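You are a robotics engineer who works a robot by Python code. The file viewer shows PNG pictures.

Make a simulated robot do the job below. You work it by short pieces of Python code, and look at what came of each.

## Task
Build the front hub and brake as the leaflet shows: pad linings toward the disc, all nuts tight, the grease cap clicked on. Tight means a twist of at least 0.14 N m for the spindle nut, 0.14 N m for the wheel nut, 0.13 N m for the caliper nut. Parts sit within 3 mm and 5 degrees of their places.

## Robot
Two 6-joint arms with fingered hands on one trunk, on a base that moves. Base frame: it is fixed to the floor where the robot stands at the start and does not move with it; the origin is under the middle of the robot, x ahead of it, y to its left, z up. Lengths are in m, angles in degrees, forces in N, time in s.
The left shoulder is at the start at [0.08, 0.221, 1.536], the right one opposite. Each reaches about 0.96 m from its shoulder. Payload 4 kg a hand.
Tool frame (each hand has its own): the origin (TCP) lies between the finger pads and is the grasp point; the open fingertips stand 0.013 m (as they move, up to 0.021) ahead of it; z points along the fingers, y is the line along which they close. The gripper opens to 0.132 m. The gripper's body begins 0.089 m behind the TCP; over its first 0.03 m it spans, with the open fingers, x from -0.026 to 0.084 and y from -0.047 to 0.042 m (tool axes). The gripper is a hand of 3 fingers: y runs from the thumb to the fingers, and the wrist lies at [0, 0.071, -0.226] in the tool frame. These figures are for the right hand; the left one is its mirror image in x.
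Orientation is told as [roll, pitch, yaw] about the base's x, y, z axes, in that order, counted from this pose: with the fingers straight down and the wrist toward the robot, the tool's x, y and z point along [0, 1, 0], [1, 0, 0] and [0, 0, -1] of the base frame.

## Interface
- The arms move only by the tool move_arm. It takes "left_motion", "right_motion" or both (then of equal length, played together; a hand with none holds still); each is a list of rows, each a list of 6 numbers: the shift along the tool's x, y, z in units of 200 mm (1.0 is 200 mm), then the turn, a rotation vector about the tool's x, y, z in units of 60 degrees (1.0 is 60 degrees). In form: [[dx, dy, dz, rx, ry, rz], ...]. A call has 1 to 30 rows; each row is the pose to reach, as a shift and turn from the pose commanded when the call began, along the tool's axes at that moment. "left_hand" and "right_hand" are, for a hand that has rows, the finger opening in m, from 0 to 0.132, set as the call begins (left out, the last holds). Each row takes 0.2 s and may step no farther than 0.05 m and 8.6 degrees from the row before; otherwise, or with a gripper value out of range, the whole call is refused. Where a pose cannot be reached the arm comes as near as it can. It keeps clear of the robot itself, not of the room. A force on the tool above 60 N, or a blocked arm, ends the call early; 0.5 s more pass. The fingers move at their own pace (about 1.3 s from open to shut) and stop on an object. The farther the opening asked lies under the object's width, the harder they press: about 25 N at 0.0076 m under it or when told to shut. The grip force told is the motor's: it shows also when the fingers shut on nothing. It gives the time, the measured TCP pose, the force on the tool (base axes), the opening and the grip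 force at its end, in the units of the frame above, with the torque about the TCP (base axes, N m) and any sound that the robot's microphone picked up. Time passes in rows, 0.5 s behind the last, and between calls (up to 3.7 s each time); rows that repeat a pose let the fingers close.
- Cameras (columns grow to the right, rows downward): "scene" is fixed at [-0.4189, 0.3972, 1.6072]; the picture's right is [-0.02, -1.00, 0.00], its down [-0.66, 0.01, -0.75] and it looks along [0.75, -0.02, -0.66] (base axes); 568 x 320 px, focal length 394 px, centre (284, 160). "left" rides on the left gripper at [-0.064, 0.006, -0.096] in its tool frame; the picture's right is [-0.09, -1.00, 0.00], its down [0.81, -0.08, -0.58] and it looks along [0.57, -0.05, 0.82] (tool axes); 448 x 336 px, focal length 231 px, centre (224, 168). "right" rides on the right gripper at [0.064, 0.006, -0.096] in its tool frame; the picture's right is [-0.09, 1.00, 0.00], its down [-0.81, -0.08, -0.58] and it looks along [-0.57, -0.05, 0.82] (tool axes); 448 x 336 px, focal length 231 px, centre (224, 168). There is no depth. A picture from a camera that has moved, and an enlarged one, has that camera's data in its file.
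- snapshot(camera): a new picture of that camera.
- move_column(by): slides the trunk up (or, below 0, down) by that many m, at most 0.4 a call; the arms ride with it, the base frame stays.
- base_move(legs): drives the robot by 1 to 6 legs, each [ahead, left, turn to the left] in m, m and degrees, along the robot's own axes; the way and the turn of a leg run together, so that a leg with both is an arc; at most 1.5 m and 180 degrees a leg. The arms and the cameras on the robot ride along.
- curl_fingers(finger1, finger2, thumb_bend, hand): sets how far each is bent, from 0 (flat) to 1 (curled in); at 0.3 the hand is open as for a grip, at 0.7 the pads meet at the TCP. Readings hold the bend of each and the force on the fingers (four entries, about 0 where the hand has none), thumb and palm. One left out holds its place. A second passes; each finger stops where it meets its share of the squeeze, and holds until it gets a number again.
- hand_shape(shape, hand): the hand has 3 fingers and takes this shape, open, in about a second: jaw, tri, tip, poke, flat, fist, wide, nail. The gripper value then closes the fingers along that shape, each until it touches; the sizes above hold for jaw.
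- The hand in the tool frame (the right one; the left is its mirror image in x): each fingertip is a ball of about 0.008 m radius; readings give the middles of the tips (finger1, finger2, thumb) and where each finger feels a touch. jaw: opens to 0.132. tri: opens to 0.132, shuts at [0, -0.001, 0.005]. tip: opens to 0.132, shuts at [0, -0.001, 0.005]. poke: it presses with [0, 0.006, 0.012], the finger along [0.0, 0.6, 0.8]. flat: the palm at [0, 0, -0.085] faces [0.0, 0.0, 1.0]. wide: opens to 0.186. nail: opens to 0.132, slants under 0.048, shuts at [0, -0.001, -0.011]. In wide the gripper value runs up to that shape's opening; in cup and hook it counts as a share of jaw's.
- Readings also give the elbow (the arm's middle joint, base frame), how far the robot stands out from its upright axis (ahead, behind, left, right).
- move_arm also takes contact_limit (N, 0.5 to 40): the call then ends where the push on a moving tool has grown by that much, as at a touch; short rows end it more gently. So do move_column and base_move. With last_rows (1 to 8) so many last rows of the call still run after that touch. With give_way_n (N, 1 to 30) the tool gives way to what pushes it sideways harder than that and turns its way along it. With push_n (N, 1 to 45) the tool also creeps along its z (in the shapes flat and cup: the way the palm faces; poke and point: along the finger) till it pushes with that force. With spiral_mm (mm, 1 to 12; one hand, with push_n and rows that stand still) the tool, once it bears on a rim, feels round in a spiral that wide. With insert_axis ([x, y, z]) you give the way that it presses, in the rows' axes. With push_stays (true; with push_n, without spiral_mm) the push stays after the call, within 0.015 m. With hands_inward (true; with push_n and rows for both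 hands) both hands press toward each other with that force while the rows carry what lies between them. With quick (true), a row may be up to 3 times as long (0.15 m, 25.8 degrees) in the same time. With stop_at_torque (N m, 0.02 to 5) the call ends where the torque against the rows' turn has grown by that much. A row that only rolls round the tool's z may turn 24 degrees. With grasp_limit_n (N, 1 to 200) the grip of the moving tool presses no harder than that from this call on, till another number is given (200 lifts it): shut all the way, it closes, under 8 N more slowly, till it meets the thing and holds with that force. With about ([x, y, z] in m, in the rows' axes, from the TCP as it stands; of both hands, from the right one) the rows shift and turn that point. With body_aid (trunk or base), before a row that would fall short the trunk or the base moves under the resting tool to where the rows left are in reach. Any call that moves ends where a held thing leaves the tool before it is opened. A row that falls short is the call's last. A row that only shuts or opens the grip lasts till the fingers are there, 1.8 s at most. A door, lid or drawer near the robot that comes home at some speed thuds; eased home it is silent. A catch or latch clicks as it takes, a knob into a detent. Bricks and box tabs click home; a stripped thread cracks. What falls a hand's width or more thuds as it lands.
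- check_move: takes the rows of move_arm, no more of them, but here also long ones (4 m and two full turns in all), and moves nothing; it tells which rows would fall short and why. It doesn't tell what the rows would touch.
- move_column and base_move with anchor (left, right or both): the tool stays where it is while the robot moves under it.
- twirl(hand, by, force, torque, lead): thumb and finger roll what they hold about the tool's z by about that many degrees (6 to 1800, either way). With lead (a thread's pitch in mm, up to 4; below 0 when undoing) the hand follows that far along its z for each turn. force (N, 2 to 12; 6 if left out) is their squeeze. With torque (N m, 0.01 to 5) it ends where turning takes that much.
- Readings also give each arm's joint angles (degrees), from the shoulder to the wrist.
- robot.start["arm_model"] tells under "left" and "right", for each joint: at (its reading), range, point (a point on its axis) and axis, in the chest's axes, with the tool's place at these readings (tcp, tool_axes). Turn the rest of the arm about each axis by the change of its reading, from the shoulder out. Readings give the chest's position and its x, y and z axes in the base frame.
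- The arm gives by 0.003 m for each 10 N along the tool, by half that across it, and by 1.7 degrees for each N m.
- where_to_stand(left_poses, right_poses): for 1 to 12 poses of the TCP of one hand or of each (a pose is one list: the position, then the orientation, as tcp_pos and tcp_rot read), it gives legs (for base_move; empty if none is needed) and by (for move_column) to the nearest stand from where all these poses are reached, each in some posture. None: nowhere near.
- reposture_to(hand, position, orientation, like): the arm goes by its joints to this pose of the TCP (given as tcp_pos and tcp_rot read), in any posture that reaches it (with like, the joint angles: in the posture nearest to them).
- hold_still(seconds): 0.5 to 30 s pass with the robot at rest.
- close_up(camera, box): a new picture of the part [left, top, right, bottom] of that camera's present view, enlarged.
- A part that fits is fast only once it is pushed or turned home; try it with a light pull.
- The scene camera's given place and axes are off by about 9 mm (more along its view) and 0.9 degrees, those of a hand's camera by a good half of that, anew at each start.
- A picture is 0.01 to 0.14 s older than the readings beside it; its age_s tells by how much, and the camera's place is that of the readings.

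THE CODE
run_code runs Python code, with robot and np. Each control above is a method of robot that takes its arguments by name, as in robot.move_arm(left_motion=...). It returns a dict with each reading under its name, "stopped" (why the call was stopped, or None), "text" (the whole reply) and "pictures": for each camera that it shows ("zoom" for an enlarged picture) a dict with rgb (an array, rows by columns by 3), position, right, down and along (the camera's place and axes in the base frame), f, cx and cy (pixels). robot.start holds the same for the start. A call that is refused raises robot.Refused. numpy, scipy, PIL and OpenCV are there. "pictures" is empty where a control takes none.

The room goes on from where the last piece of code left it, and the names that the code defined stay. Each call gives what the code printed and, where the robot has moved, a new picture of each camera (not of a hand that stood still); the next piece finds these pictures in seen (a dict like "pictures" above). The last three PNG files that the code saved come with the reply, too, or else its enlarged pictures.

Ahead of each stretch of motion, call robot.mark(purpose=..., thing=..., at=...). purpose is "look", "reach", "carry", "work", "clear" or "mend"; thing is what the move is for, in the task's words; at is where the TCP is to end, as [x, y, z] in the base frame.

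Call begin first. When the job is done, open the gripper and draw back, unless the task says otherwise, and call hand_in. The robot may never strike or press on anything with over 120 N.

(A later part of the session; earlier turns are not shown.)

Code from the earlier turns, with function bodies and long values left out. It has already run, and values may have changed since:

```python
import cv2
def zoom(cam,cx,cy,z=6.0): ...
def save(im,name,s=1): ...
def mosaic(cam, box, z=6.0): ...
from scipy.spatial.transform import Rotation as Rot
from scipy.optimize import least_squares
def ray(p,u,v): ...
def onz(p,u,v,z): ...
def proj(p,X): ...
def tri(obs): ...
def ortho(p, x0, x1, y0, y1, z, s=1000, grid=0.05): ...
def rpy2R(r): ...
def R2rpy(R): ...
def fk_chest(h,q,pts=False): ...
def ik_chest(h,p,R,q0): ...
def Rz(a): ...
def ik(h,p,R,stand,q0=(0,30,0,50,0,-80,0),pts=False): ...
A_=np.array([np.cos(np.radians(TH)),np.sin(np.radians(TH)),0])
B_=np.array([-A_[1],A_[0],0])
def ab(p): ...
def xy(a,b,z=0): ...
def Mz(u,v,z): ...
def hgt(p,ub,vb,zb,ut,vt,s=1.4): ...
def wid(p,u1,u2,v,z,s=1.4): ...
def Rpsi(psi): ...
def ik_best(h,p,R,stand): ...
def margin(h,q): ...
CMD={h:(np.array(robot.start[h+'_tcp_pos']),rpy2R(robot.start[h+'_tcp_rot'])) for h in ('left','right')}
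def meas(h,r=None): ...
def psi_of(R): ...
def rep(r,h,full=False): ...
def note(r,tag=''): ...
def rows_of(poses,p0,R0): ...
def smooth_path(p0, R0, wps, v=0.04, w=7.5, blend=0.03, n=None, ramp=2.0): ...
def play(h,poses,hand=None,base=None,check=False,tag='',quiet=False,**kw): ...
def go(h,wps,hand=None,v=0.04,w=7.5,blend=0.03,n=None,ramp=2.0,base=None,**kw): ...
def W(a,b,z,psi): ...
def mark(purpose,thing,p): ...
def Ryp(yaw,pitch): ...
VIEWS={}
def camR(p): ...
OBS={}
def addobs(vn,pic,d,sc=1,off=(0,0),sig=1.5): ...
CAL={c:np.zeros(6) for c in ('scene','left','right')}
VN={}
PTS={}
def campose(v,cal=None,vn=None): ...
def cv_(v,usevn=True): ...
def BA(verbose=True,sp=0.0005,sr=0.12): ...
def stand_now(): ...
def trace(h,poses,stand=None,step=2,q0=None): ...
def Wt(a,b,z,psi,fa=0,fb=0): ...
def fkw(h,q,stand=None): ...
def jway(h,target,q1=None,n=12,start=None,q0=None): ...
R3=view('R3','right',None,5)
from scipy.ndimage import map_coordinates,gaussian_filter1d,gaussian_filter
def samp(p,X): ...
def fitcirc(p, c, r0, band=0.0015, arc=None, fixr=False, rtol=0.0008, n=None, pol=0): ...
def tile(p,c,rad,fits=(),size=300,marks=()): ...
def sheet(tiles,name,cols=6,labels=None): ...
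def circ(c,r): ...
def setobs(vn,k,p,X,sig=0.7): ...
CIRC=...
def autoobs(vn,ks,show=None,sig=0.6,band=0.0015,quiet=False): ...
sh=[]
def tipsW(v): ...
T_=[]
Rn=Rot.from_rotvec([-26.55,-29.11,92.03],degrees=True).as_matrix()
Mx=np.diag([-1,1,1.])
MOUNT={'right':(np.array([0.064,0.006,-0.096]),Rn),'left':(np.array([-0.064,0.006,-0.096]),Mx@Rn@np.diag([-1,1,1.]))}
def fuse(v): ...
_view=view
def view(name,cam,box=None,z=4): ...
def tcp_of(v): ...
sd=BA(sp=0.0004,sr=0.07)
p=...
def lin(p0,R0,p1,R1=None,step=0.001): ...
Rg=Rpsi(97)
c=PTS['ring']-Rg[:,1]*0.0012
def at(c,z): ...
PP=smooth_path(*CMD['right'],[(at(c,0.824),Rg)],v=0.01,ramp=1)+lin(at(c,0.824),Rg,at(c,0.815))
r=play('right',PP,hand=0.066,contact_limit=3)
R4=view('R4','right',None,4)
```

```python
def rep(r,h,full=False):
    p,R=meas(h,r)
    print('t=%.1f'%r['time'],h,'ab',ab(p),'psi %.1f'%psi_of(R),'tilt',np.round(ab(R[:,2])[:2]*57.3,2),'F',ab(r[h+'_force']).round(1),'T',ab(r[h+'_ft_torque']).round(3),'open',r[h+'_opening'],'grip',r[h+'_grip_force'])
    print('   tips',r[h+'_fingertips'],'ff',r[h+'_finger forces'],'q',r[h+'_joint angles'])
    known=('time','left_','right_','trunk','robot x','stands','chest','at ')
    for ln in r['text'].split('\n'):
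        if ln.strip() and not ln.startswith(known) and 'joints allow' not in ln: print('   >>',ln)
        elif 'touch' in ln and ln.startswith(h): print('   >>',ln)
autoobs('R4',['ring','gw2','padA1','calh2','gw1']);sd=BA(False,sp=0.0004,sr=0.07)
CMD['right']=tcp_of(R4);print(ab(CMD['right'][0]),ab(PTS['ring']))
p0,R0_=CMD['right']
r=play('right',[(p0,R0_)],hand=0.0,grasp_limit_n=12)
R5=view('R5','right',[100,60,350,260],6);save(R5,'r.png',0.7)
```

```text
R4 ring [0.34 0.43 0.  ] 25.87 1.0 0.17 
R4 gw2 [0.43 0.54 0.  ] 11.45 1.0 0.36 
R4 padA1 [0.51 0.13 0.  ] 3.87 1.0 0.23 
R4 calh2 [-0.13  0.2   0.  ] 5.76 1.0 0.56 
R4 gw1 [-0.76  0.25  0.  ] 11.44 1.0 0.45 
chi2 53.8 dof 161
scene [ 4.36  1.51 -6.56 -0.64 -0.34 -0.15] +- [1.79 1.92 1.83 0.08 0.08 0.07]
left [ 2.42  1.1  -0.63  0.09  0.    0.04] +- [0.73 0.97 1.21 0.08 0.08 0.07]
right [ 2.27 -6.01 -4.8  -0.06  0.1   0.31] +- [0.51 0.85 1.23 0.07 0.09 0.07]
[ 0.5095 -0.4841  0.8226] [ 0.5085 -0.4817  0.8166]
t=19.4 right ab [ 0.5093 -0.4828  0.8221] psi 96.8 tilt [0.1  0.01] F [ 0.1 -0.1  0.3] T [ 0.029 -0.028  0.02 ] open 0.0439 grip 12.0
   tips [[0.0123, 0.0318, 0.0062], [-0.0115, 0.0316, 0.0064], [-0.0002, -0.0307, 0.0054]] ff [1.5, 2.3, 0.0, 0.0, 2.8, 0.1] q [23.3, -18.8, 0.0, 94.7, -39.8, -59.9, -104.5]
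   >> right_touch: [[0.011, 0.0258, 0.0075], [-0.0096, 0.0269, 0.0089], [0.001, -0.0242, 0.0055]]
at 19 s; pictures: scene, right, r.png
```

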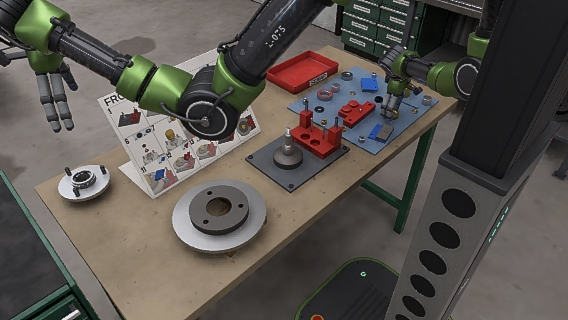

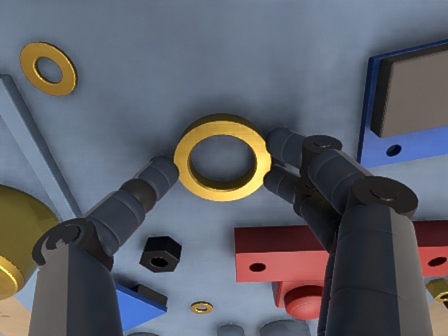

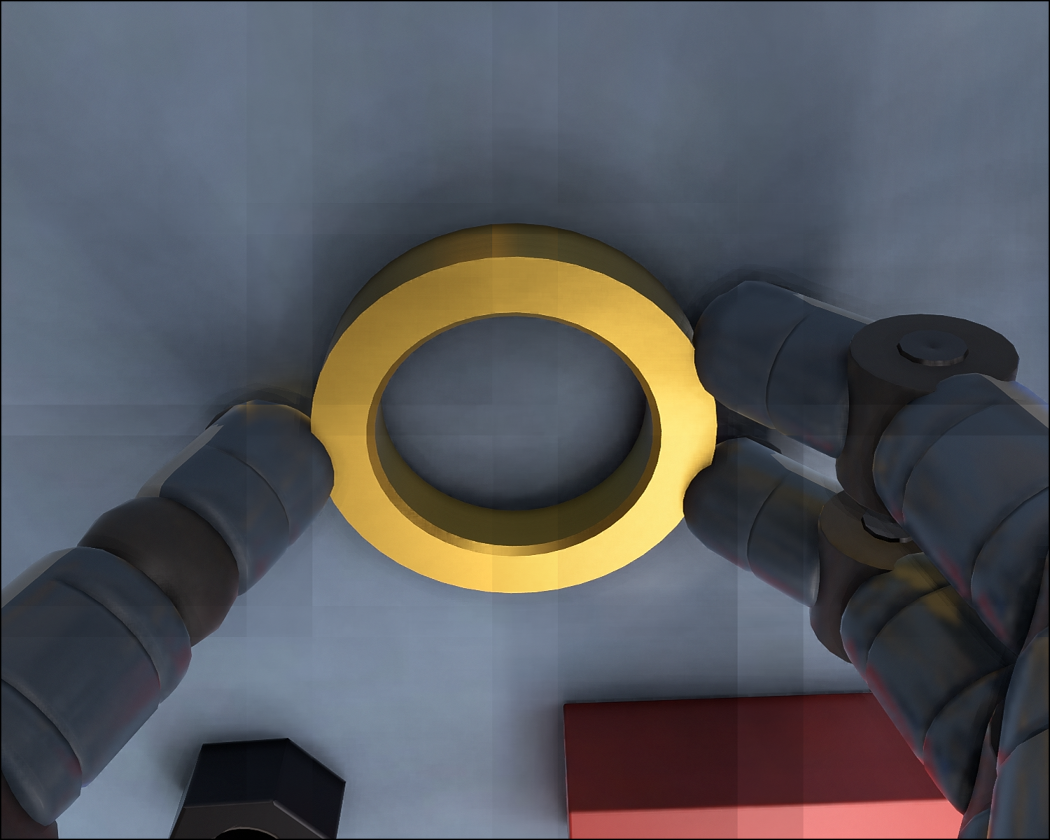

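```python
p0,R0_=CMD['right'];a0=ab(p0)
wr=[W(a0[0],a0[1],0.86,97),W(0.53,-0.42,0.95,110),W(0.575,-0.22,0.975,140)]
PP=smooth_path(p0,R0_,wr,v=0.035,blend=0.025)
trace('right',PP,step=4);r=play('right',PP,check=True)
if 'every row' in r['text']:
    mark('carry','spacer ring',at(PTS['sp'],0.86))
    r=play('right',PP)
    R6=view('R6','right',None,5);save(R6,'r.png',0.8)
```

```text
1 [ 0.5095 -0.4841  0.8307] psi 97 [  23.  -18.    0.   96.  -39.  -61. -106.] m 48 
5 [ 0.5263 -0.4313  0.9334] psi 108 [  12.  -23.    0.  116.  -36.  -75. -115.] m 31 
9 [ 0.5538 -0.3141  0.9632] psi 126 [ -14.  -21.    0.  120.  -37.  -84. -112.] m 27 
13 [ 0.575 -0.22   0.975] psi 140 [ -30.  -15.    0.  117.  -37.  -88. -113.] m 27 
13 rows: every row is in reach
right fingertips at the last pose, as now bent (base frame): [[0.535, 0.221, 0.969], [0.535, 0.245, 0.969], [0.597, 0.237, 0.97]]
t=22.6 right ab [ 0.5727 -0.2201  0.9743] psi 140.1 tilt [-0.19 -0.23] F [-0.   0.1 -0.7] T [-0.035 -0.008  0.02 ] open 0.0446 grip 12.2
   tips [[0.0124, 0.0308, 0.0051], [-0.0116, 0.0303, 0.0047], [-0.0004, -0.0302, 0.0038]] ff [6.1, 5.4, 0.1, 0.0, 11.2, 0.1] q [-31.6, -15.5, 0.0, 118.0, -37.6, -88.1, -112.2]
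   >> right_touch: [[0.0112, 0.026, 0.0049], [-0.0088, 0.0253, 0.0051], [0.001, -0.0241, 0.0035]]
at 23 s; pictures: scene, right, r.png
```

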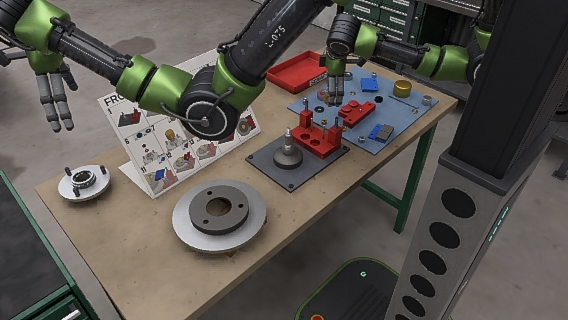

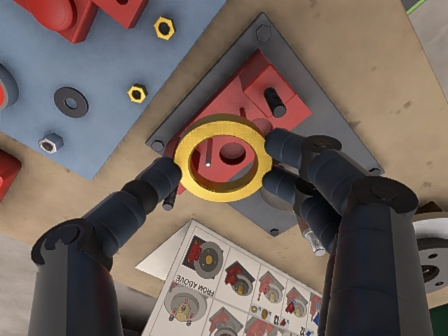

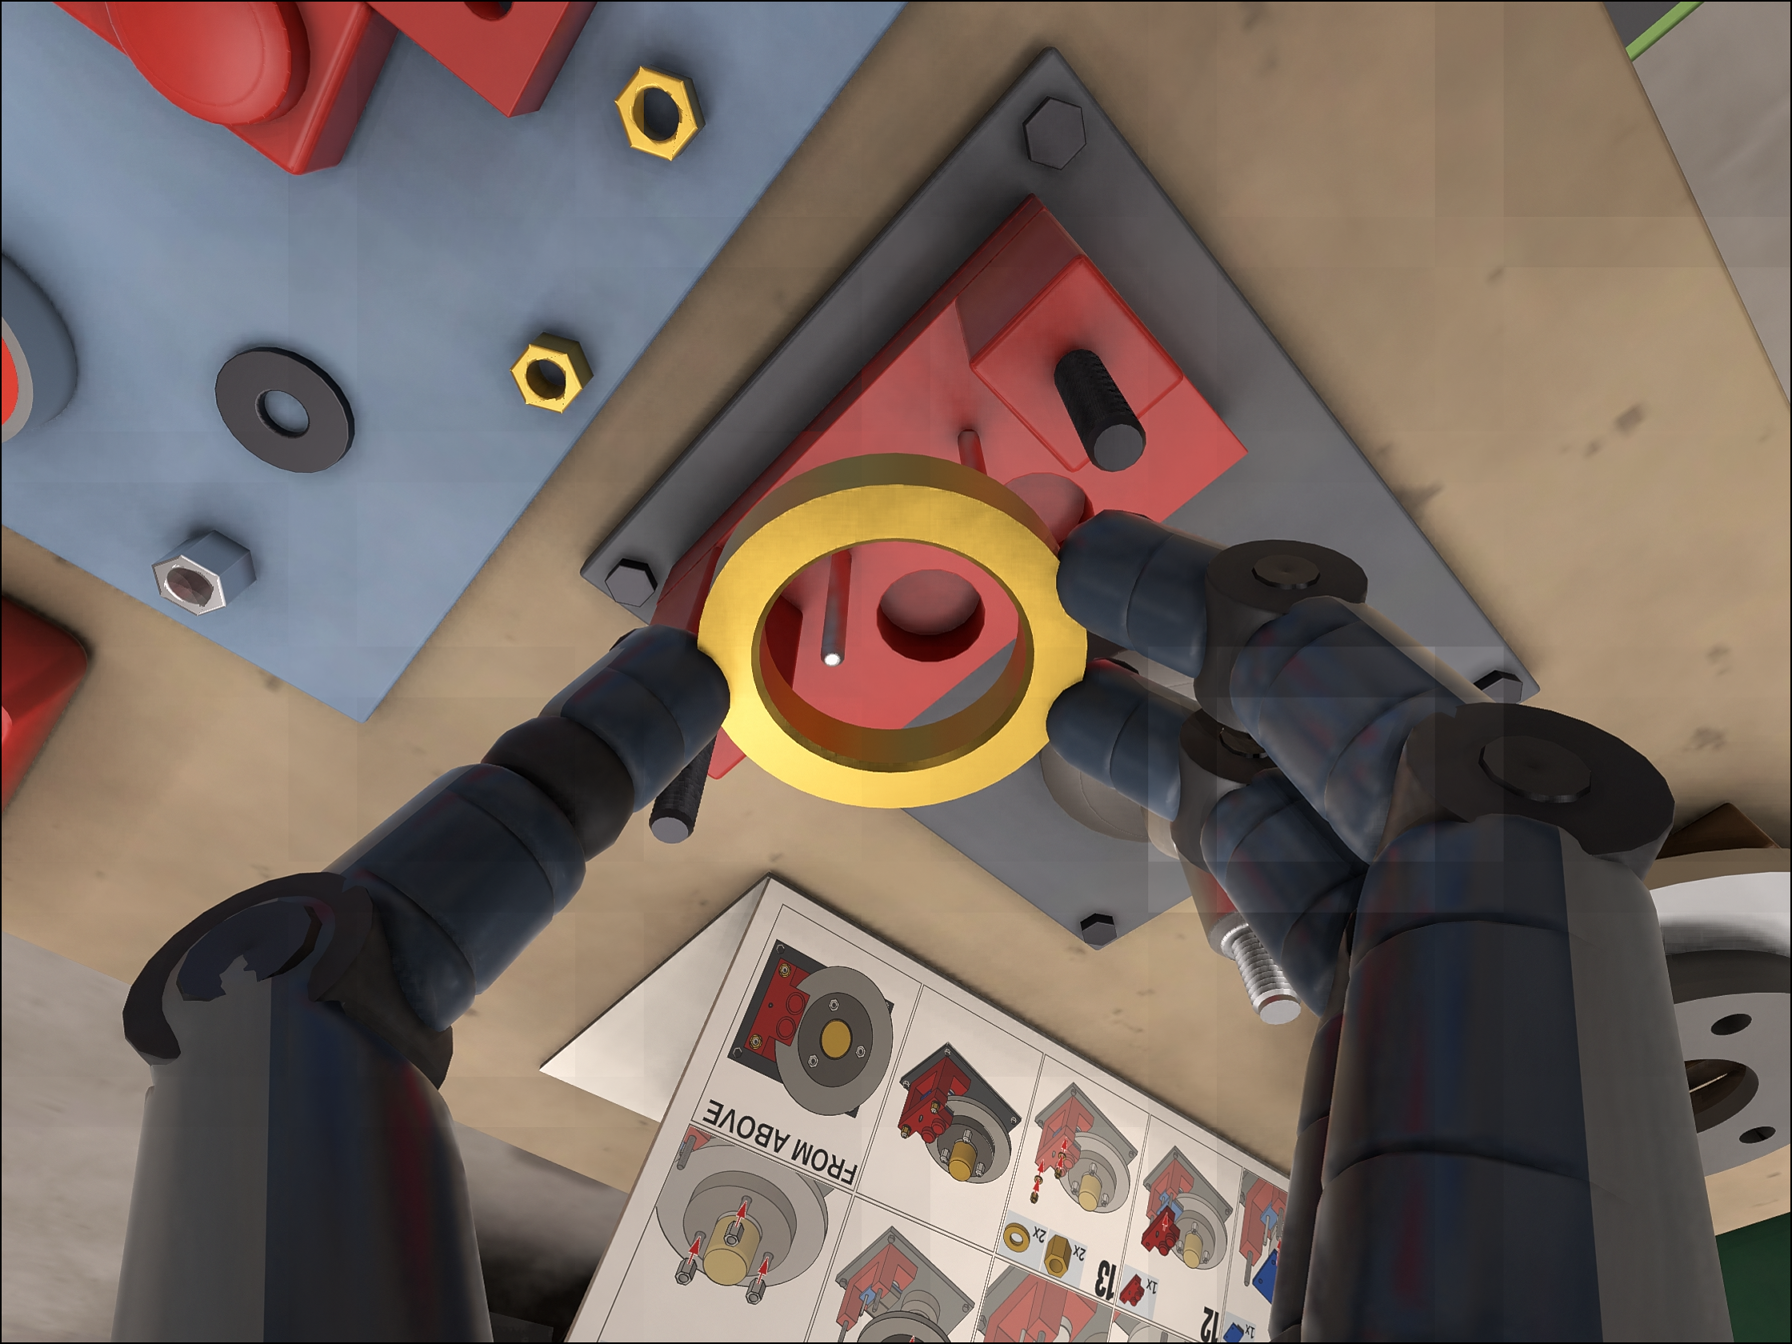

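```python
addobs('R6',R6,dict(gn2=(655,113),gn1=(545,378),wn1=(189,584),bw=(282,411),boltD=(1054,136),boltC=(629,584),boltA=(1098,932),pin1=(833,659),stud2=(1119,448),stud1=(672,829),sp=(1279,1008),dh1=(1731,1023),dh3=(1757,1134)),0.8,sig=1.5)
OBS.pop(('R6','dh1'));OBS.pop(('R6','dh3'))
autoobs('R6',['bore1'])
def ba(v=False): 
    return BA(v,sp=0.0004,sr=0.07)
sd=ba(True)
for k in ('sp','pin1','pin2','stud1','stud2','bore1','bore2'): print(k,ab(PTS[k]),(sd[k]*1000).round(1))
def vplane(p,c,w,z0,z1,s=6000):
    d=np.array(c)-p['position'];d[2]=0;d/=np.linalg.norm(d);e=np.array([d[1],-d[0],0])
    U,Z=np.meshgrid(np.arange(-w,w,1/s),np.arange(z1,z0,-1/s))
    X=at(c,0)+U[...,None]*e+Z[...,None]*np.array([0,0,1.]);im=samp(p,X)[0].astype(np.uint8)
    for z in np.arange(np.ceil(z0*100)/100,z1,0.005):
        r_=int((z1-z)*s);cv2.line(im,(0,r_),(8,r_),(255,255,0),1);cv2.line(im,(int(w*s)-3,r_),(int(w*s)+3,r_),(0,255,0),1)
        if round(z*1000)%10==0: cv2.putText(im,'%.3f'%z,(10,r_+4),0,0.45,(255,255,0),1)
    for u in np.arange(-np.floor(w*100)/100,w,0.01): cv2.line(im,(int((u+w)*s),0),(int((u+w)*s),10),(255,255,0),1)
    return im
save(np.hstack([vplane(cv_(VIEWS[n]),PTS['sp'],0.05,0.77,0.945) for n in ('S1','L2')]),'t.png')
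def inhand(v,ct,r0,arc=None,band=0.002,rtol=0.001,fit_z=None,pol=0):
    # circle of a held part near ct (tool frame); with fit_z=true radius, the depth is taken from the size
    p,R=tcp_of(v);c=cv_(v);f=fitcirc(c,p+R@np.array(ct),r0,band,arc,rtol=rtol,n=-R[:,2],pol=pol)
    X=f['c']
    if fit_z: X=c['position']+(X-c['position'])*fit_z/f['r']
    print('in hand',(R.T@(X-p)*1000).round(2),'r',round(f['r']*1000,2),round(f['frac'],2),round(f['rms'],2))
    return R.T@(X-p),f
ring_t,f=inhand(R6,(0.001,0.001,0.006),0.0259,fit_z=0.02587)
print(ab(tcp_of(R6)[0]),ab(CMD['right'][0]))
```

```text
R6 bore1 [-0.96  0.18  0.  ] 16.34 1.0 0.33 
chi2 61.7 dof 184
scene [ 4.5   1.95 -7.05 -0.61 -0.34 -0.16] +- [1.68 1.78 1.7  0.07 0.07 0.07]
left [ 1.98  1.28 -0.97  0.09  0.04  0.04] +- [0.67 0.93 1.14 0.07 0.07 0.07]
right [ 1.92 -5.82 -5.21 -0.1   0.12  0.28] +- [0.44 0.83 1.16 0.07 0.08 0.06]
S1 n 35 rms 0.63 vn  []
L0 n 7 rms 0.41 vn [-0.13  0.04  0.07  0.01  0.02 -0.01] []
L1 n 26 rms 0.44 vn [ 0.21 -0.01 -0.11  0.05  0.01  0.08] []
L2 n 28 rms 0.81 vn [-0.23 -0.11 -0.   -0.03 -0.02 -0.07] []
R1 n 12 rms 0.34 vn [ 0.2   0.06 -0.48  0.05 -0.03 -0.01] []
R0 n 1 rms 0.26 vn [-0.03  0.03 -0.02  0.    0.    0.  ] []
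R2 n 9 rms 0.36 vn [ 0.09  0.05  0.15 -0.01 -0.01 -0.  ] []
R3 n 11 rms 0.28 vn [-0.22  0.22  0.03 -0.03  0.02 -0.04] []
R4 n 5 rms 0.25 vn [-0.17 -0.43  0.15  0.02 -0.02  0.03] []
R6 n 12 rms 0.42 vn [ 0.3   0.16  0.2   0.02 -0.02  0.02] []
sp [ 0.5965 -0.0602  0.9314] [0.5 0.5 1.4]
pin1 [ 0.6213 -0.1906  0.8851] [0.4 0.4 1.4]
pin2 [ 0.5712 -0.1907  0.8851] [0.6 0.7 1.5]
stud1 [ 0.6575 -0.2024  0.9254] [0.4 0.4 1.4]
stud2 [ 0.5356 -0.2021  0.9255] [0.4 0.4 1.4]
bore1 [ 0.6174 -0.1578  0.8328] [0.3 0.3 1.4]
bore2 [ 0.5754 -0.1579  0.8325] [0.4 0.4 1.4]
in hand [1.29 1.9  4.39] r 26.28 0.76 1.06
[ 0.5735 -0.2199  0.9744] [ 0.575 -0.22   0.975]
at 23 s; pictures: t.png
```

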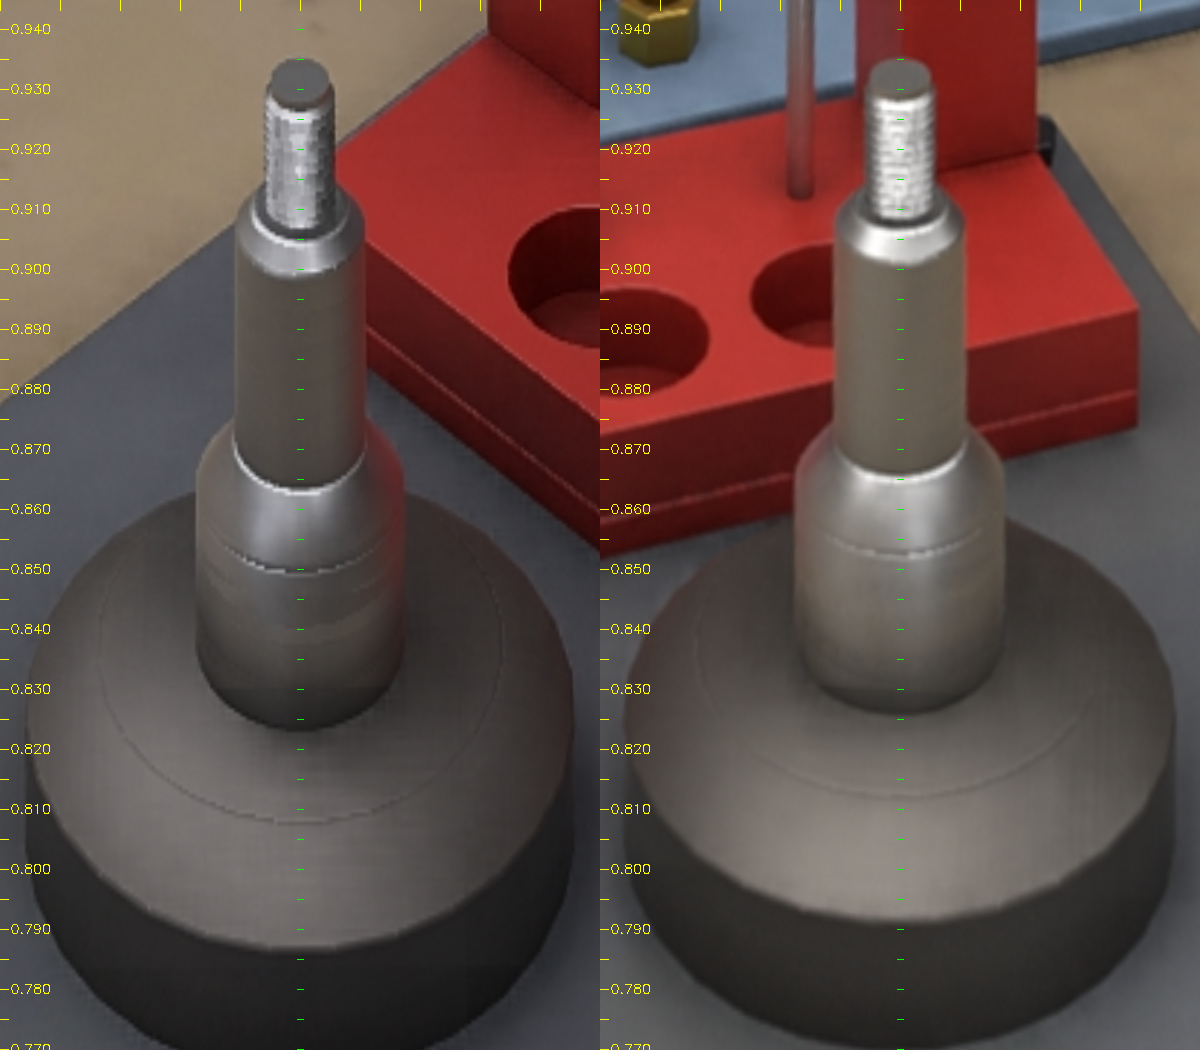

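```python
def edgepts(p,c,n,r0,w,arc=None,N=180,pol=0):
    e1=A_-n*(A_@n);e1/=np.linalg.norm(e1);e2=np.cross(n,e1)
    if isinstance(arc,str):
        d=ab(c-np.array(p['position']));m=np.degrees(np.arctan2(d[1],d[0]));arc=(m if arc=='far' else m+180,105)
    th=np.radians(np.linspace(0,360,N,endpoint=False) if arc is None else np.concatenate([np.linspace(m-h_,m+h_,N) for m,h_ in np.reshape(arc,(-1,2))]))
    px=np.linalg.norm(c-p['position'])/p['f'];step=px/3;U=np.cos(th)[:,None]*e1+np.sin(th)[:,None]*e2
    rr=np.arange(r0-w-4*px,r0+w+4*px,step);im,ok=samp(p,c+U[:,None,:]*rr[None,:,None])
    G=gaussian_filter1d(np.sqrt(im+4),3.0,axis=1,order=1);g=np.linalg.norm(G,axis=2)*ok*(np.abs(rr-r0)<=w)
    if pol: g=g*(G.sum(2)*pol>0)
    I=np.arange(len(th));k=np.clip(g.argmax(1),1,len(rr)-2);y0,y1,y2=g[I,k-1],g[I,k],g[I,k+1]
    good=(y0>0)&(y2>0)&(y1>0.25*np.percentile(y1,60));re=rr[k]+step*0.5*(y0-y2)/np.minimum(y0-2*y1+y2,-1e-9)
    return (c+U*re[:,None])[good]
def fit3d(p,c,circles,n=None,ws=(0.0015,0.0007,0.0003),freetilt=True):
    # circles: (radius, offset along normal, arc[, pol]); 5 dof pose from one view
    c=np.array(c,float);n=np.array([0,0,1.]) if n is None else np.array(n,float);o=np.array(p['position']);px=np.linalg.norm(c-o)/p['f']
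    for w in ws:
        Ds=[edgepts(p,c+n*q[1],n,q[0],max(w,2*px),q[2],pol=q[3] if len(q)>3 else 0)-o for q in circles]
        def un(x):
            m=n+(x[3]*A_+x[4]*B_)*0.03*freetilt;return c+x[:3]*0.001,m/np.linalg.norm(m)
        def res(x):
            cc,m=un(x);out=[x[3:]*1e-3]
            for q,Dd in zip(circles,Ds):
                c2=cc+m*q[1];X=o+Dd*(((c2-o)@m)/(Dd@m))[:,None];out.append((np.linalg.norm(X-c2,axis=1)-q[0])/px)
            return np.concatenate(out)
        s=least_squares(res,np.zeros(5),loss='cauchy',f_scale=max(0.6,w/px/5));c,n=un(s.x)
    e1=A_-n*(A_@n);e1/=np.linalg.norm(e1)
    return dict(c=c,n=n,inl=np.mean(np.abs(s.fun)<1),fits=[dict(c=c+n*q[1],r=q[0],e=(e1,np.cross(n,e1))) for q in circles])
def held(v,ct,circles,show='t.png',**kw):
    p,R=tcp_of(v);c=cv_(v);f=fit3d(c,p+R@np.array(ct),circles,-R[:,2],**kw)
    t=R.T@(f['c']-p);nt=R.T@f['n'];print('in hand mm',(t*1000).round(2),'tilt deg',(nt[:2]*57.3).round(2),'inliers',round(f['inl'],2))
    if show: save(tile(c,f['c'],max(q[0] for q in circles)*1.3,f['fits'],800),show)
    return t,nt,f
f=fitcirc(cv_(R3),PTS['ring'],0.0188,0.0005,rtol=0.001);print(f['r'],f['rms'])
ring_t,ring_n,f=held(R6,(0.001,0.001,0.005),[(0.02587,0,None),(f['r'],0,None)])
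```

```text
0.018912600846237283 0.1383320398598951
in hand mm [1.   1.96 4.94] tilt deg [0.43 0.98] inliers 0.98
at 23 s; pictures: t.png
```

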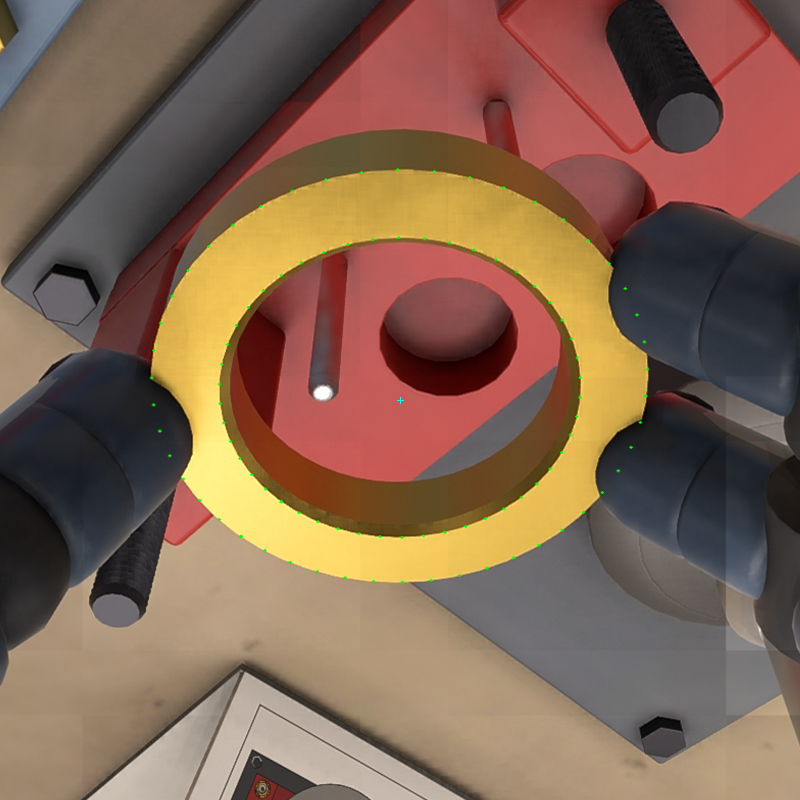

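```python
CMD['right']=tcp_of(R6)
Rg=Rpsi(162);c=PTS['sp']-Rg@ring_t
PP=smooth_path(*CMD['right'],[(at(c,0.968),Rg),(at(c,0.925),Rg)],v=0.03,blend=0.015)
trace('right',PP,step=1)
r=play('right',PP)
R7=view('R7','right',None,5);save(R7,'r.png',0.8)
```

```text
1 [ 0.5746 -0.2127  0.9741] psi 141 [ -32.  -15.    0.  117.  -37.  -88. -113.] m 27 
2 [ 0.578  -0.191   0.9732] psi 144 [ -35.  -13.    0.  115.  -37.  -88. -113.] m 27 
3 [ 0.5826 -0.162   0.9721] psi 148 [ -38.  -10.    0.  113.  -37.  -88. -113.] m 27 
4 [ 0.5871 -0.1331  0.9709] psi 152 [ -41.   -8.    0.  110.  -37.  -87. -114.] m 28 
5 [ 0.5917 -0.1042  0.9698] psi 156 [ -44.   -5.    0.  107.  -37.  -86. -115.] m 29 
6 [ 0.5962 -0.0752  0.9686] psi 160 [ -47.   -2.    0.  104.  -36.  -85. -116.] m 30 
7 [ 0.5986 -0.06    0.9542] psi 162 [ -48.   -1.    0.  100.  -36.  -82. -115.] m 33 
8 [ 0.5986 -0.0598  0.9323] psi 162 [ -48.   -1.    0.   97.  -36.  -80. -113.] m 35 
9 [ 0.5986 -0.0598  0.925 ] psi 162 [ -48.   -1.    0.   95.  -37.  -79. -112.] m 36 
t=25.0 right ab [ 0.5985 -0.0589  0.9269] psi 161.7 tilt [0.35 0.1 ] F [ 0.6 -0.3 -1.4] T [ 0.035  0.008 -0.04 ] open 0.0447 grip 12.2
   tips [[0.0124, 0.0308, 0.0051], [-0.0116, 0.0303, 0.0047], [-0.0004, -0.0302, 0.0038]] ff [6.1, 5.4, 0.0, 0.1, 11.1, 0.1] q [-48.6, -1.1, 0.0, 96.2, -37.1, -79.0, -111.0]
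   >> right_touch: [[0.011, 0.0265, 0.0051], [-0.0098, 0.0251, 0.0059], [-0.0003, -0.024, 0.0039]]
at 25 s; pictures: scene, right, r.png
```

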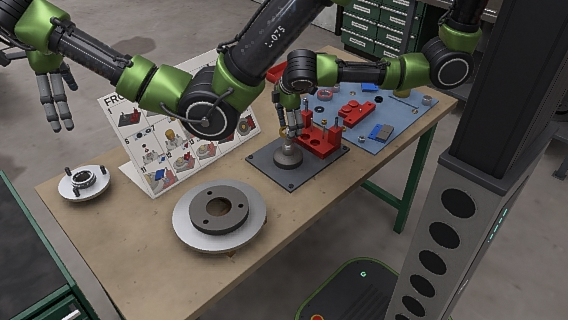

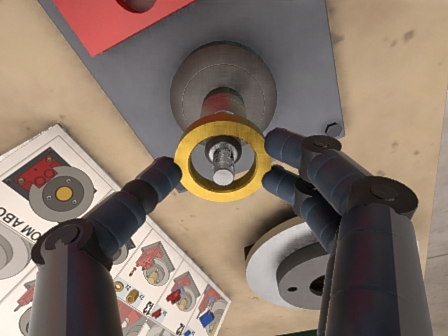

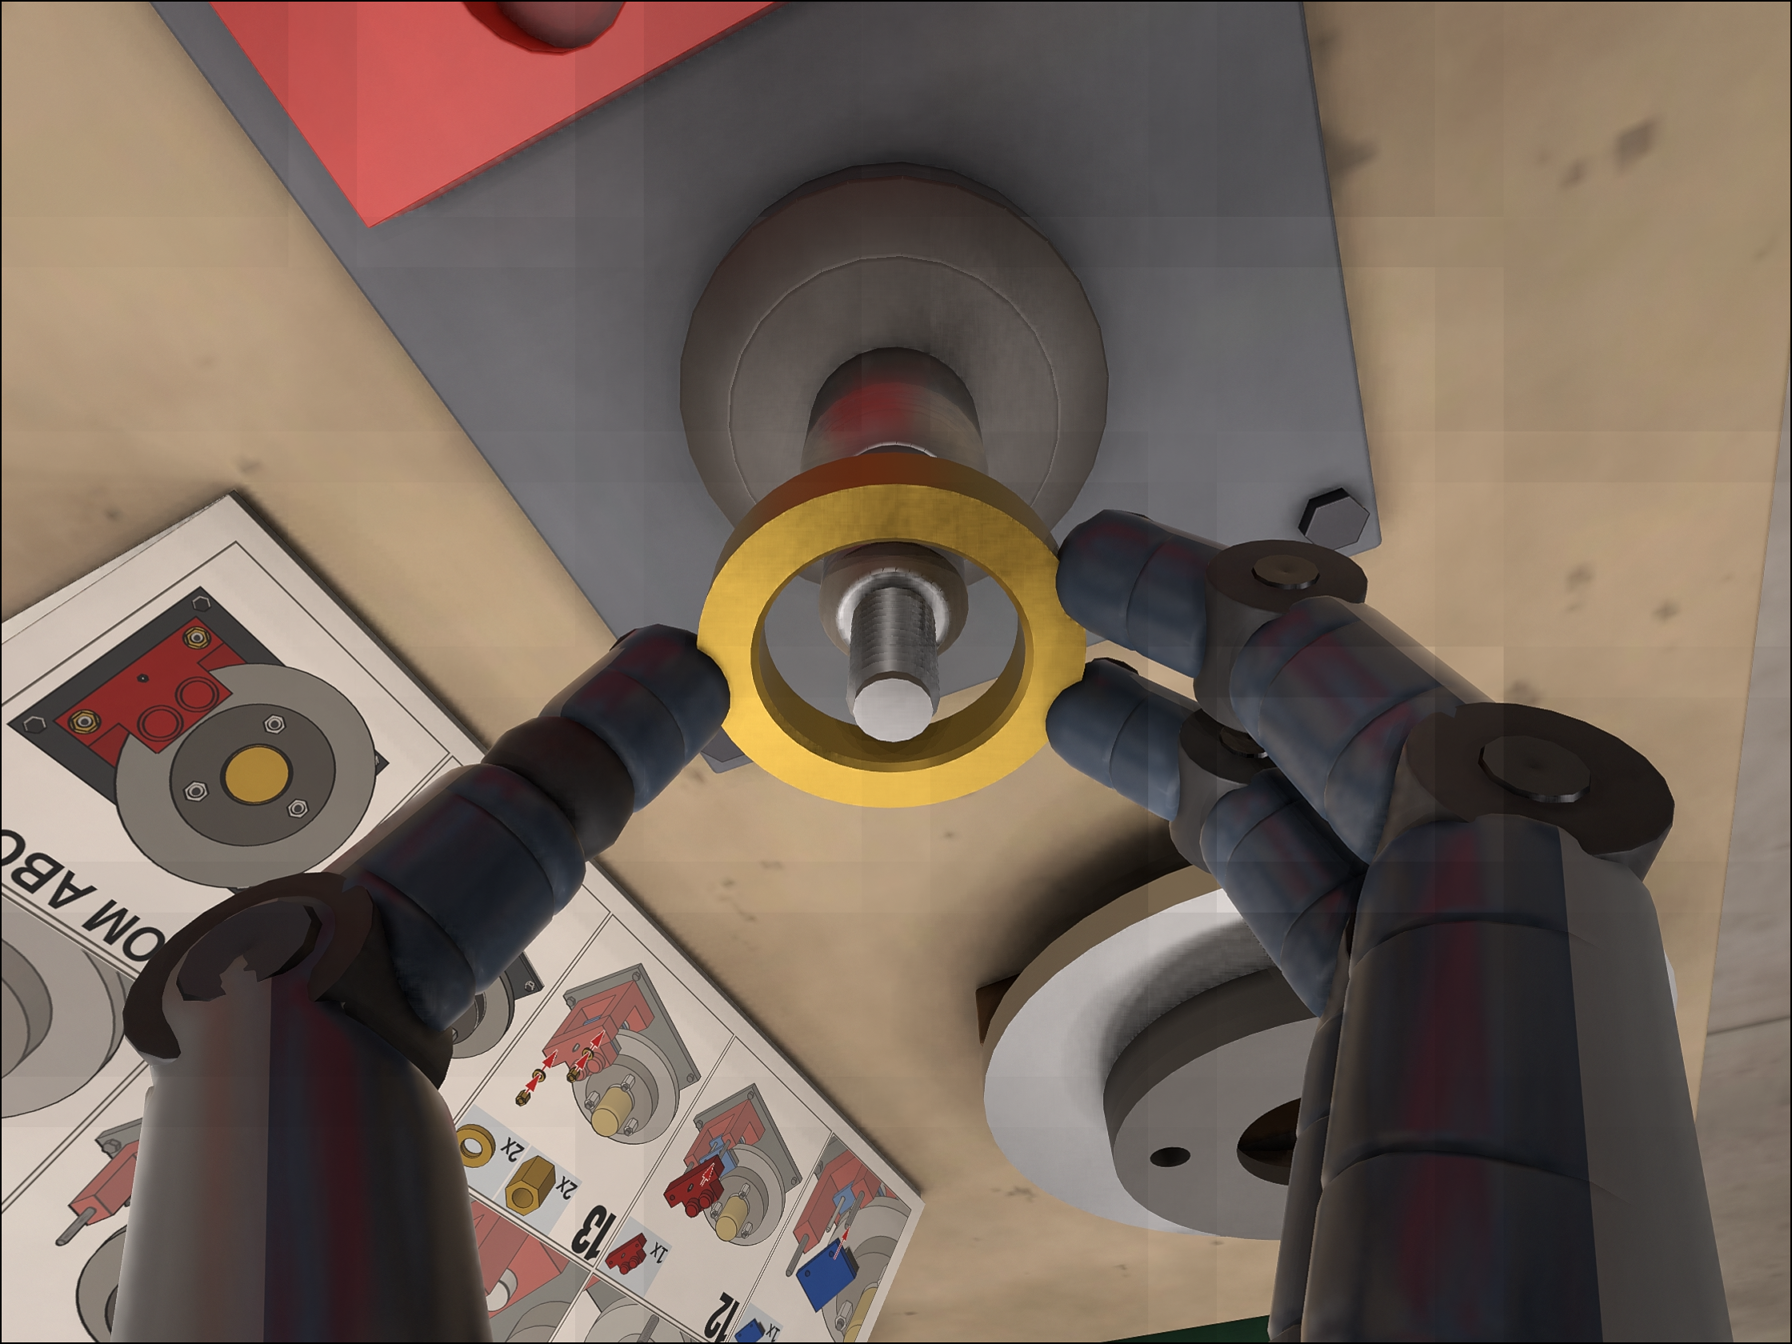

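```python
addobs('R7',R7,dict(sp=(893,709),boltB=(1338,524),dh1=(1170,1157)),0.8,sig=1.5)
p=cv_(R7);f=fitcirc(p,PTS['sp'],0.0048,0.0015,rtol=0.0006);print(f['r'],f['rms'],f['frac']);CIRC['sp']=f['r'];setobs('R7','sp',p,f['c'])
f2=fitcirc(p,at(PTS['sp'],0.837),0.0337,0.0015,arc='near',rtol=0.0006);print(ab(f2['c']),f2['r'],f2['rms'],f2['frac'])
autoobs('R7',['dh1']);autoobs('R6',['sp']);autoobs('L1',['sp'])
sd=ba(True)
print(ab(PTS['sp']))
ring_t,ring_n,f=held(R7,ring_t,[(0.02587,0,None),(0.0189,0,None)])
p,R=tcp_of(R7);print('tcp',ab(p),psi_of(R),ab(R[:,2])*57.3,'ring-sp',ab(f['c']-PTS['sp'])*1000,ab(f['n'])*57.3)
sn=robot.snapshot(camera='right');print(sn['text']);print(sn['pictures']['right']['position'],R7['raw'][0])
S=view('S2','scene',[250,90,345,190],6);save(tile(cv_(S),f['c'],0.06,f['fits'],800),'t.png')
```

```text
0.005018396981952804 0.6737371936747552 0.9166666666666666
[ 0.5962 -0.0582  0.837 ] 0.03423632615163237 0.6375376379287373 0.8333333333333334
R7 dh1 [0.9  2.25 0.  ] 6.2 0.47 0.68 SKIP
R6 sp [0.62 1.53 0.  ] 5.0 1.0 0.24 
L1 sp [-0.65 -0.02  0.  ] 5.02 1.0 0.15 
chi2 69.6 dof 190
scene [ 4.99  0.73 -8.75 -0.66 -0.36 -0.15] +- [1.61 1.66 1.59 0.07 0.07 0.06]
left [ 1.83  1.6  -1.77  0.07  0.02  0.01] +- [0.63 0.89 1.09 0.07 0.07 0.07]
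right [ 1.71 -5.83 -5.78 -0.11  0.16  0.26] +- [0.38 0.82 1.11 0.06 0.07 0.05]
S1 n 35 rms 0.62 vn  []
L0 n 7 rms 0.43 vn [-0.2   0.07 -0.06  0.01  0.03 -0.02] []
L1 n 26 rms 0.48 vn [ 0.17 -0.02 -0.07  0.04  0.02  0.08] []
L2 n 28 rms 0.83 vn [-0.33 -0.08  0.05 -0.02 -0.01 -0.06] []
R1 n 12 rms 0.35 vn [ 0.22 -0.   -0.42  0.04 -0.01 -0.02] []
R0 n 1 rms 0.35 vn [-0.06 -0.03 -0.03 -0.    0.01 -0.  ] []
R2 n 9 rms 0.38 vn [ 0.18  0.15  0.3   0.01 -0.01 -0.01] []
R3 n 11 rms 0.29 vn [-0.25  0.24  0.07 -0.03  0.02 -0.05] []
R4 n 5 rms 0.25 vn [-0.2  -0.4   0.16  0.02 -0.01  0.02] []
R6 n 12 rms 0.39 vn [-0.03  0.22  0.42  0.05 -0.01  0.03] []
R7 n 3 rms 0.54 vn [ 0.52 -0.14 -0.43 -0.01 -0.02  0.02] []
[ 0.5962 -0.0597  0.933 ]
in hand mm [1.42 1.8  4.42] tilt deg [0.34 1.  ] inliers 0.98
tcp [ 0.5985 -0.0587  0.9272] 161.764417822548 [  0.346    0.0911 -57.2989] ring-sp [  0.1822   0.2547 -10.2693] [-1.3966 -0.0988 57.2829]
taken
[0.495  0.3089 1.024 ] [0.495  0.3089 1.024 ]
at 25 s; pictures: t.png
```

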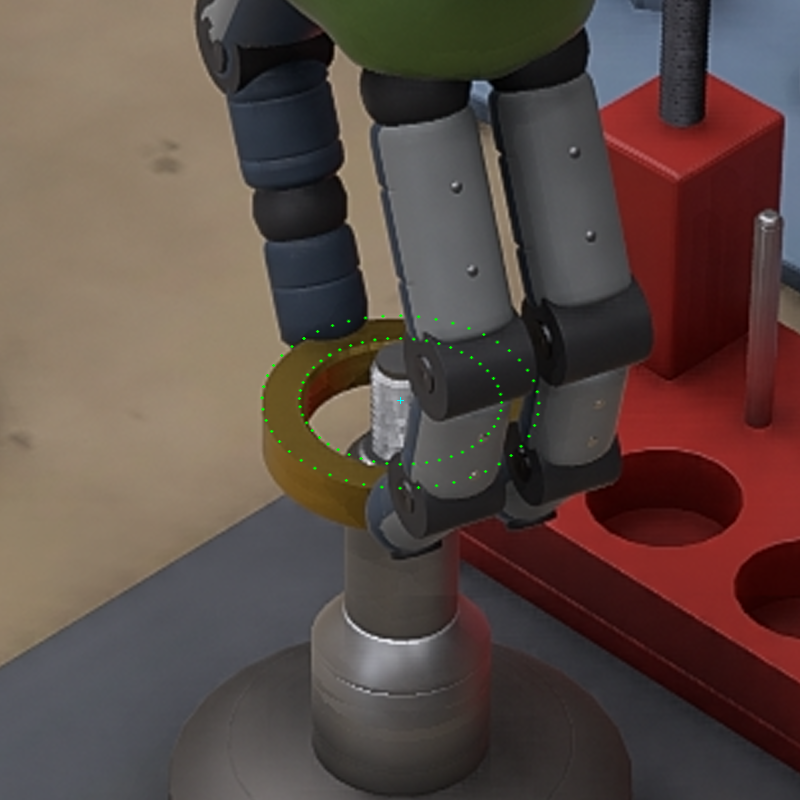

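```python
def level(R,n_tool):
    n=R@n_tool;ax=np.cross(n,[0,0,1.]);return Rot.from_rotvec(ax).as_matrix()@R
CMD['right']=tcp_of(R7)
Rg=level(CMD['right'][1],ring_n);c=PTS['sp']-Rg@ring_t
PP=smooth_path(*CMD['right'],[(at(c,0.90),Rg),(at(c,0.858),Rg)],v=0.012,ramp=1,blend=0.005)+lin(at(c,0.858),Rg,at(c,0.849),step=0.0013)
r=play('right',PP,contact_limit=5)
S=view('S2','scene',[250,90,345,190],6);save(tile(cv_(S),at(PTS['sp'],0.86),0.06,[circ(at(PTS['sp'],0.848),0.0259)],700),'t.png')
```

```text
t=29.3 right ab [ 0.5987 -0.0585  0.8539] psi 162.2 tilt [-1.14  0.05] F [ 0.9 -0.2  1. ] T [ 0.038 -0.105  0.   ] open 0.0442 grip 11.4
   tips [[0.0124, 0.0308, 0.0051], [-0.0116, 0.0303, 0.0047], [-0.0004, -0.0302, 0.0038]] ff [6.1, 5.4, 0.0, 0.0, 12.7, 0.0] q [-48.1, 0.8, 0.0, 82.2, -37.8, -69.6, -105.0]
   >> right_touch: [[0.0112, 0.0252, 0.005], [-0.0094, 0.0243, 0.005], [0.0008, -0.025, 0.0055]]
   >> stopped in row 12 (right hand): the force on the tool changed by as much as was asked; the commanded pose now lies on the row's line, as far along as the tool got
at 29 s; pictures: scene, right, t.png
```

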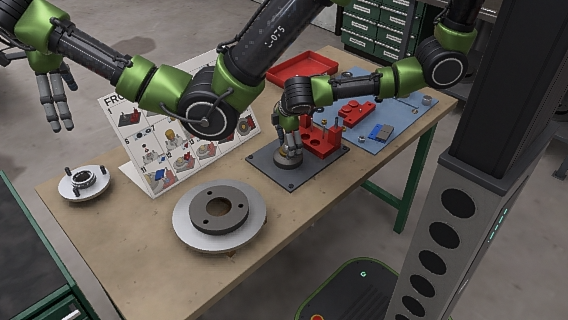

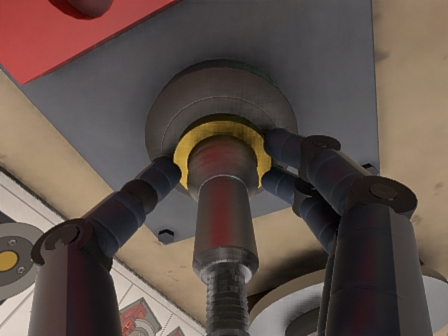

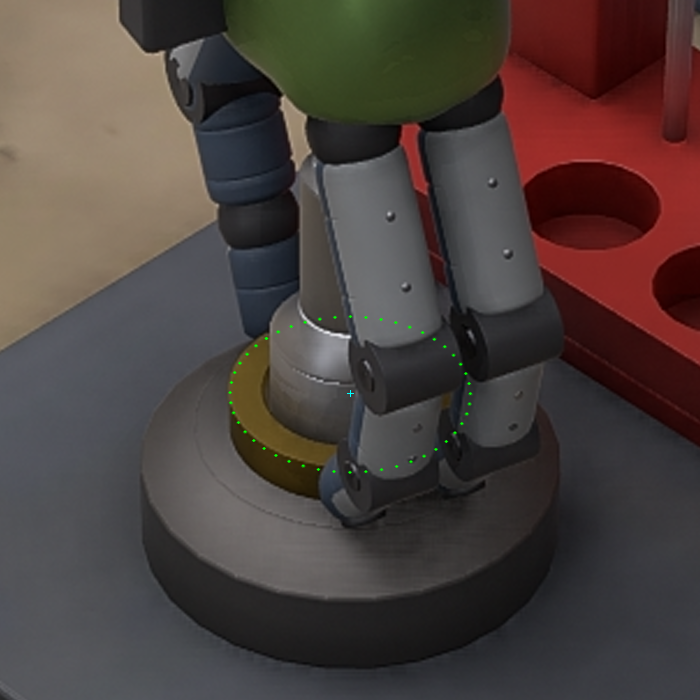

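```python
p0,R0_=CMD['right'];a0=ab(p0)
PP=[(p0,R0_)]+smooth_path(p0,R0_,[(at(p0,0.955),R0_)],v=0.035,ramp=1.5)
wr=[(at(p0,0.975),R0_),W(0.66,-0.25,0.965,155),W(0.735,-0.44,0.93,148),W(0.751,-0.468,0.875,148)]
PP=[(p0,R0_)]+smooth_path(p0,R0_,wr,v=0.04,blend=0.02)
trace('right',PP,step=2);r=play('right',PP,check=True)
```

```text
1 [ 0.5987 -0.0585  0.8539] psi 162 [ -48.    1.    0.   81.  -38.  -69. -105.] m 46 
3 [ 0.5987 -0.0585  0.8935] psi 162 [ -48.    0.    0.   89.  -36.  -75. -109.] m 40 
5 [ 0.6    -0.0627  0.9679] psi 162 [ -47.   -0.    0.  102.  -35.  -85. -117.] m 30 
7 [ 0.622  -0.1314  0.9712] psi 159 [ -37.   -5.    0.  107.  -33.  -81. -123.] m 34 
9 [ 0.6461 -0.2067  0.9673] psi 157 [ -25.   -7.    0.  109.  -30.  -75. -131.] m 38 
11 [ 0.6722 -0.2808  0.9593] psi 154 [ -12.   -7.    0.  107.  -25.  -69. -140.] m 32 
13 [ 0.7008 -0.3534  0.946 ] psi 151 [   0.   -3.    0.  101.  -20.  -63. -148.] m 24 
15 [ 0.7294 -0.4257  0.9322] psi 149 [  10.    2.    0.   93.  -16.  -58. -155.] m 17 
17 [ 0.7485 -0.4637  0.8835] psi 148 [  15.    7.    0.   79.  -15.  -48. -157.] m 15 
18 [ 0.751 -0.468  0.875] psi 148 [  15.    8.    0.   76.  -15.  -47. -157.] m 15 
18 rows: every row is in reach
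right fingertips at the last pose, as now bent (base frame): [[0.838, 0.157, 0.87], [0.835, 0.181, 0.87], [0.896, 0.181, 0.871]]
at 29 s; pictures: scene
```

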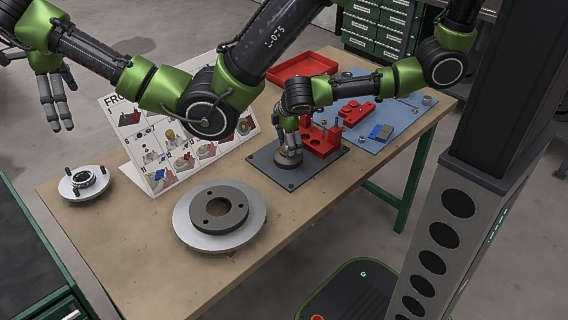

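```python
p0,R0_=CMD['right']
mark('clear','spacer ring',at(p0,0.965))
r=play('right',[(p0,R0_)]+smooth_path(p0,R0_,[(at(p0,0.965),R0_)],v=0.04,ramp=1.2),hand=0.06,quiet=True)
R8=view('R8','right',None,4)
mark('reach','first piston',at(PTS['p1'],0.834))
r=go('right',[W(0.66,-0.25,0.968,155),W(0.735,-0.44,0.93,148),W(0.751,-0.468,0.872,148)],hand=0.048,blend=0.03)
R9=view('R9','right',None,5);save(R8,'r8.png',0.6);save(R9,'r.png',0.7)
```

```text
t=35.0 right ab [ 0.7486 -0.47    0.8722] psi 147.7 tilt [0.14 0.03] F [ 0.4 -0.6  0. ] T [-0.021  0.007 -0.01 ] open 0.0481 grip 0.1
   tips [[0.0119, 0.0318, 0.0049], [-0.0126, 0.0322, 0.005], [-0.0004, -0.033, 0.0042]] ff [0.0, 0.1, 0.1, 0.0, 0.0, 0.0] q [15.5, 7.3, 0.0, 77.3, -14.6, -46.7, -156.8]
at 35 s; pictures: scene, right, r8.png, r.png
```

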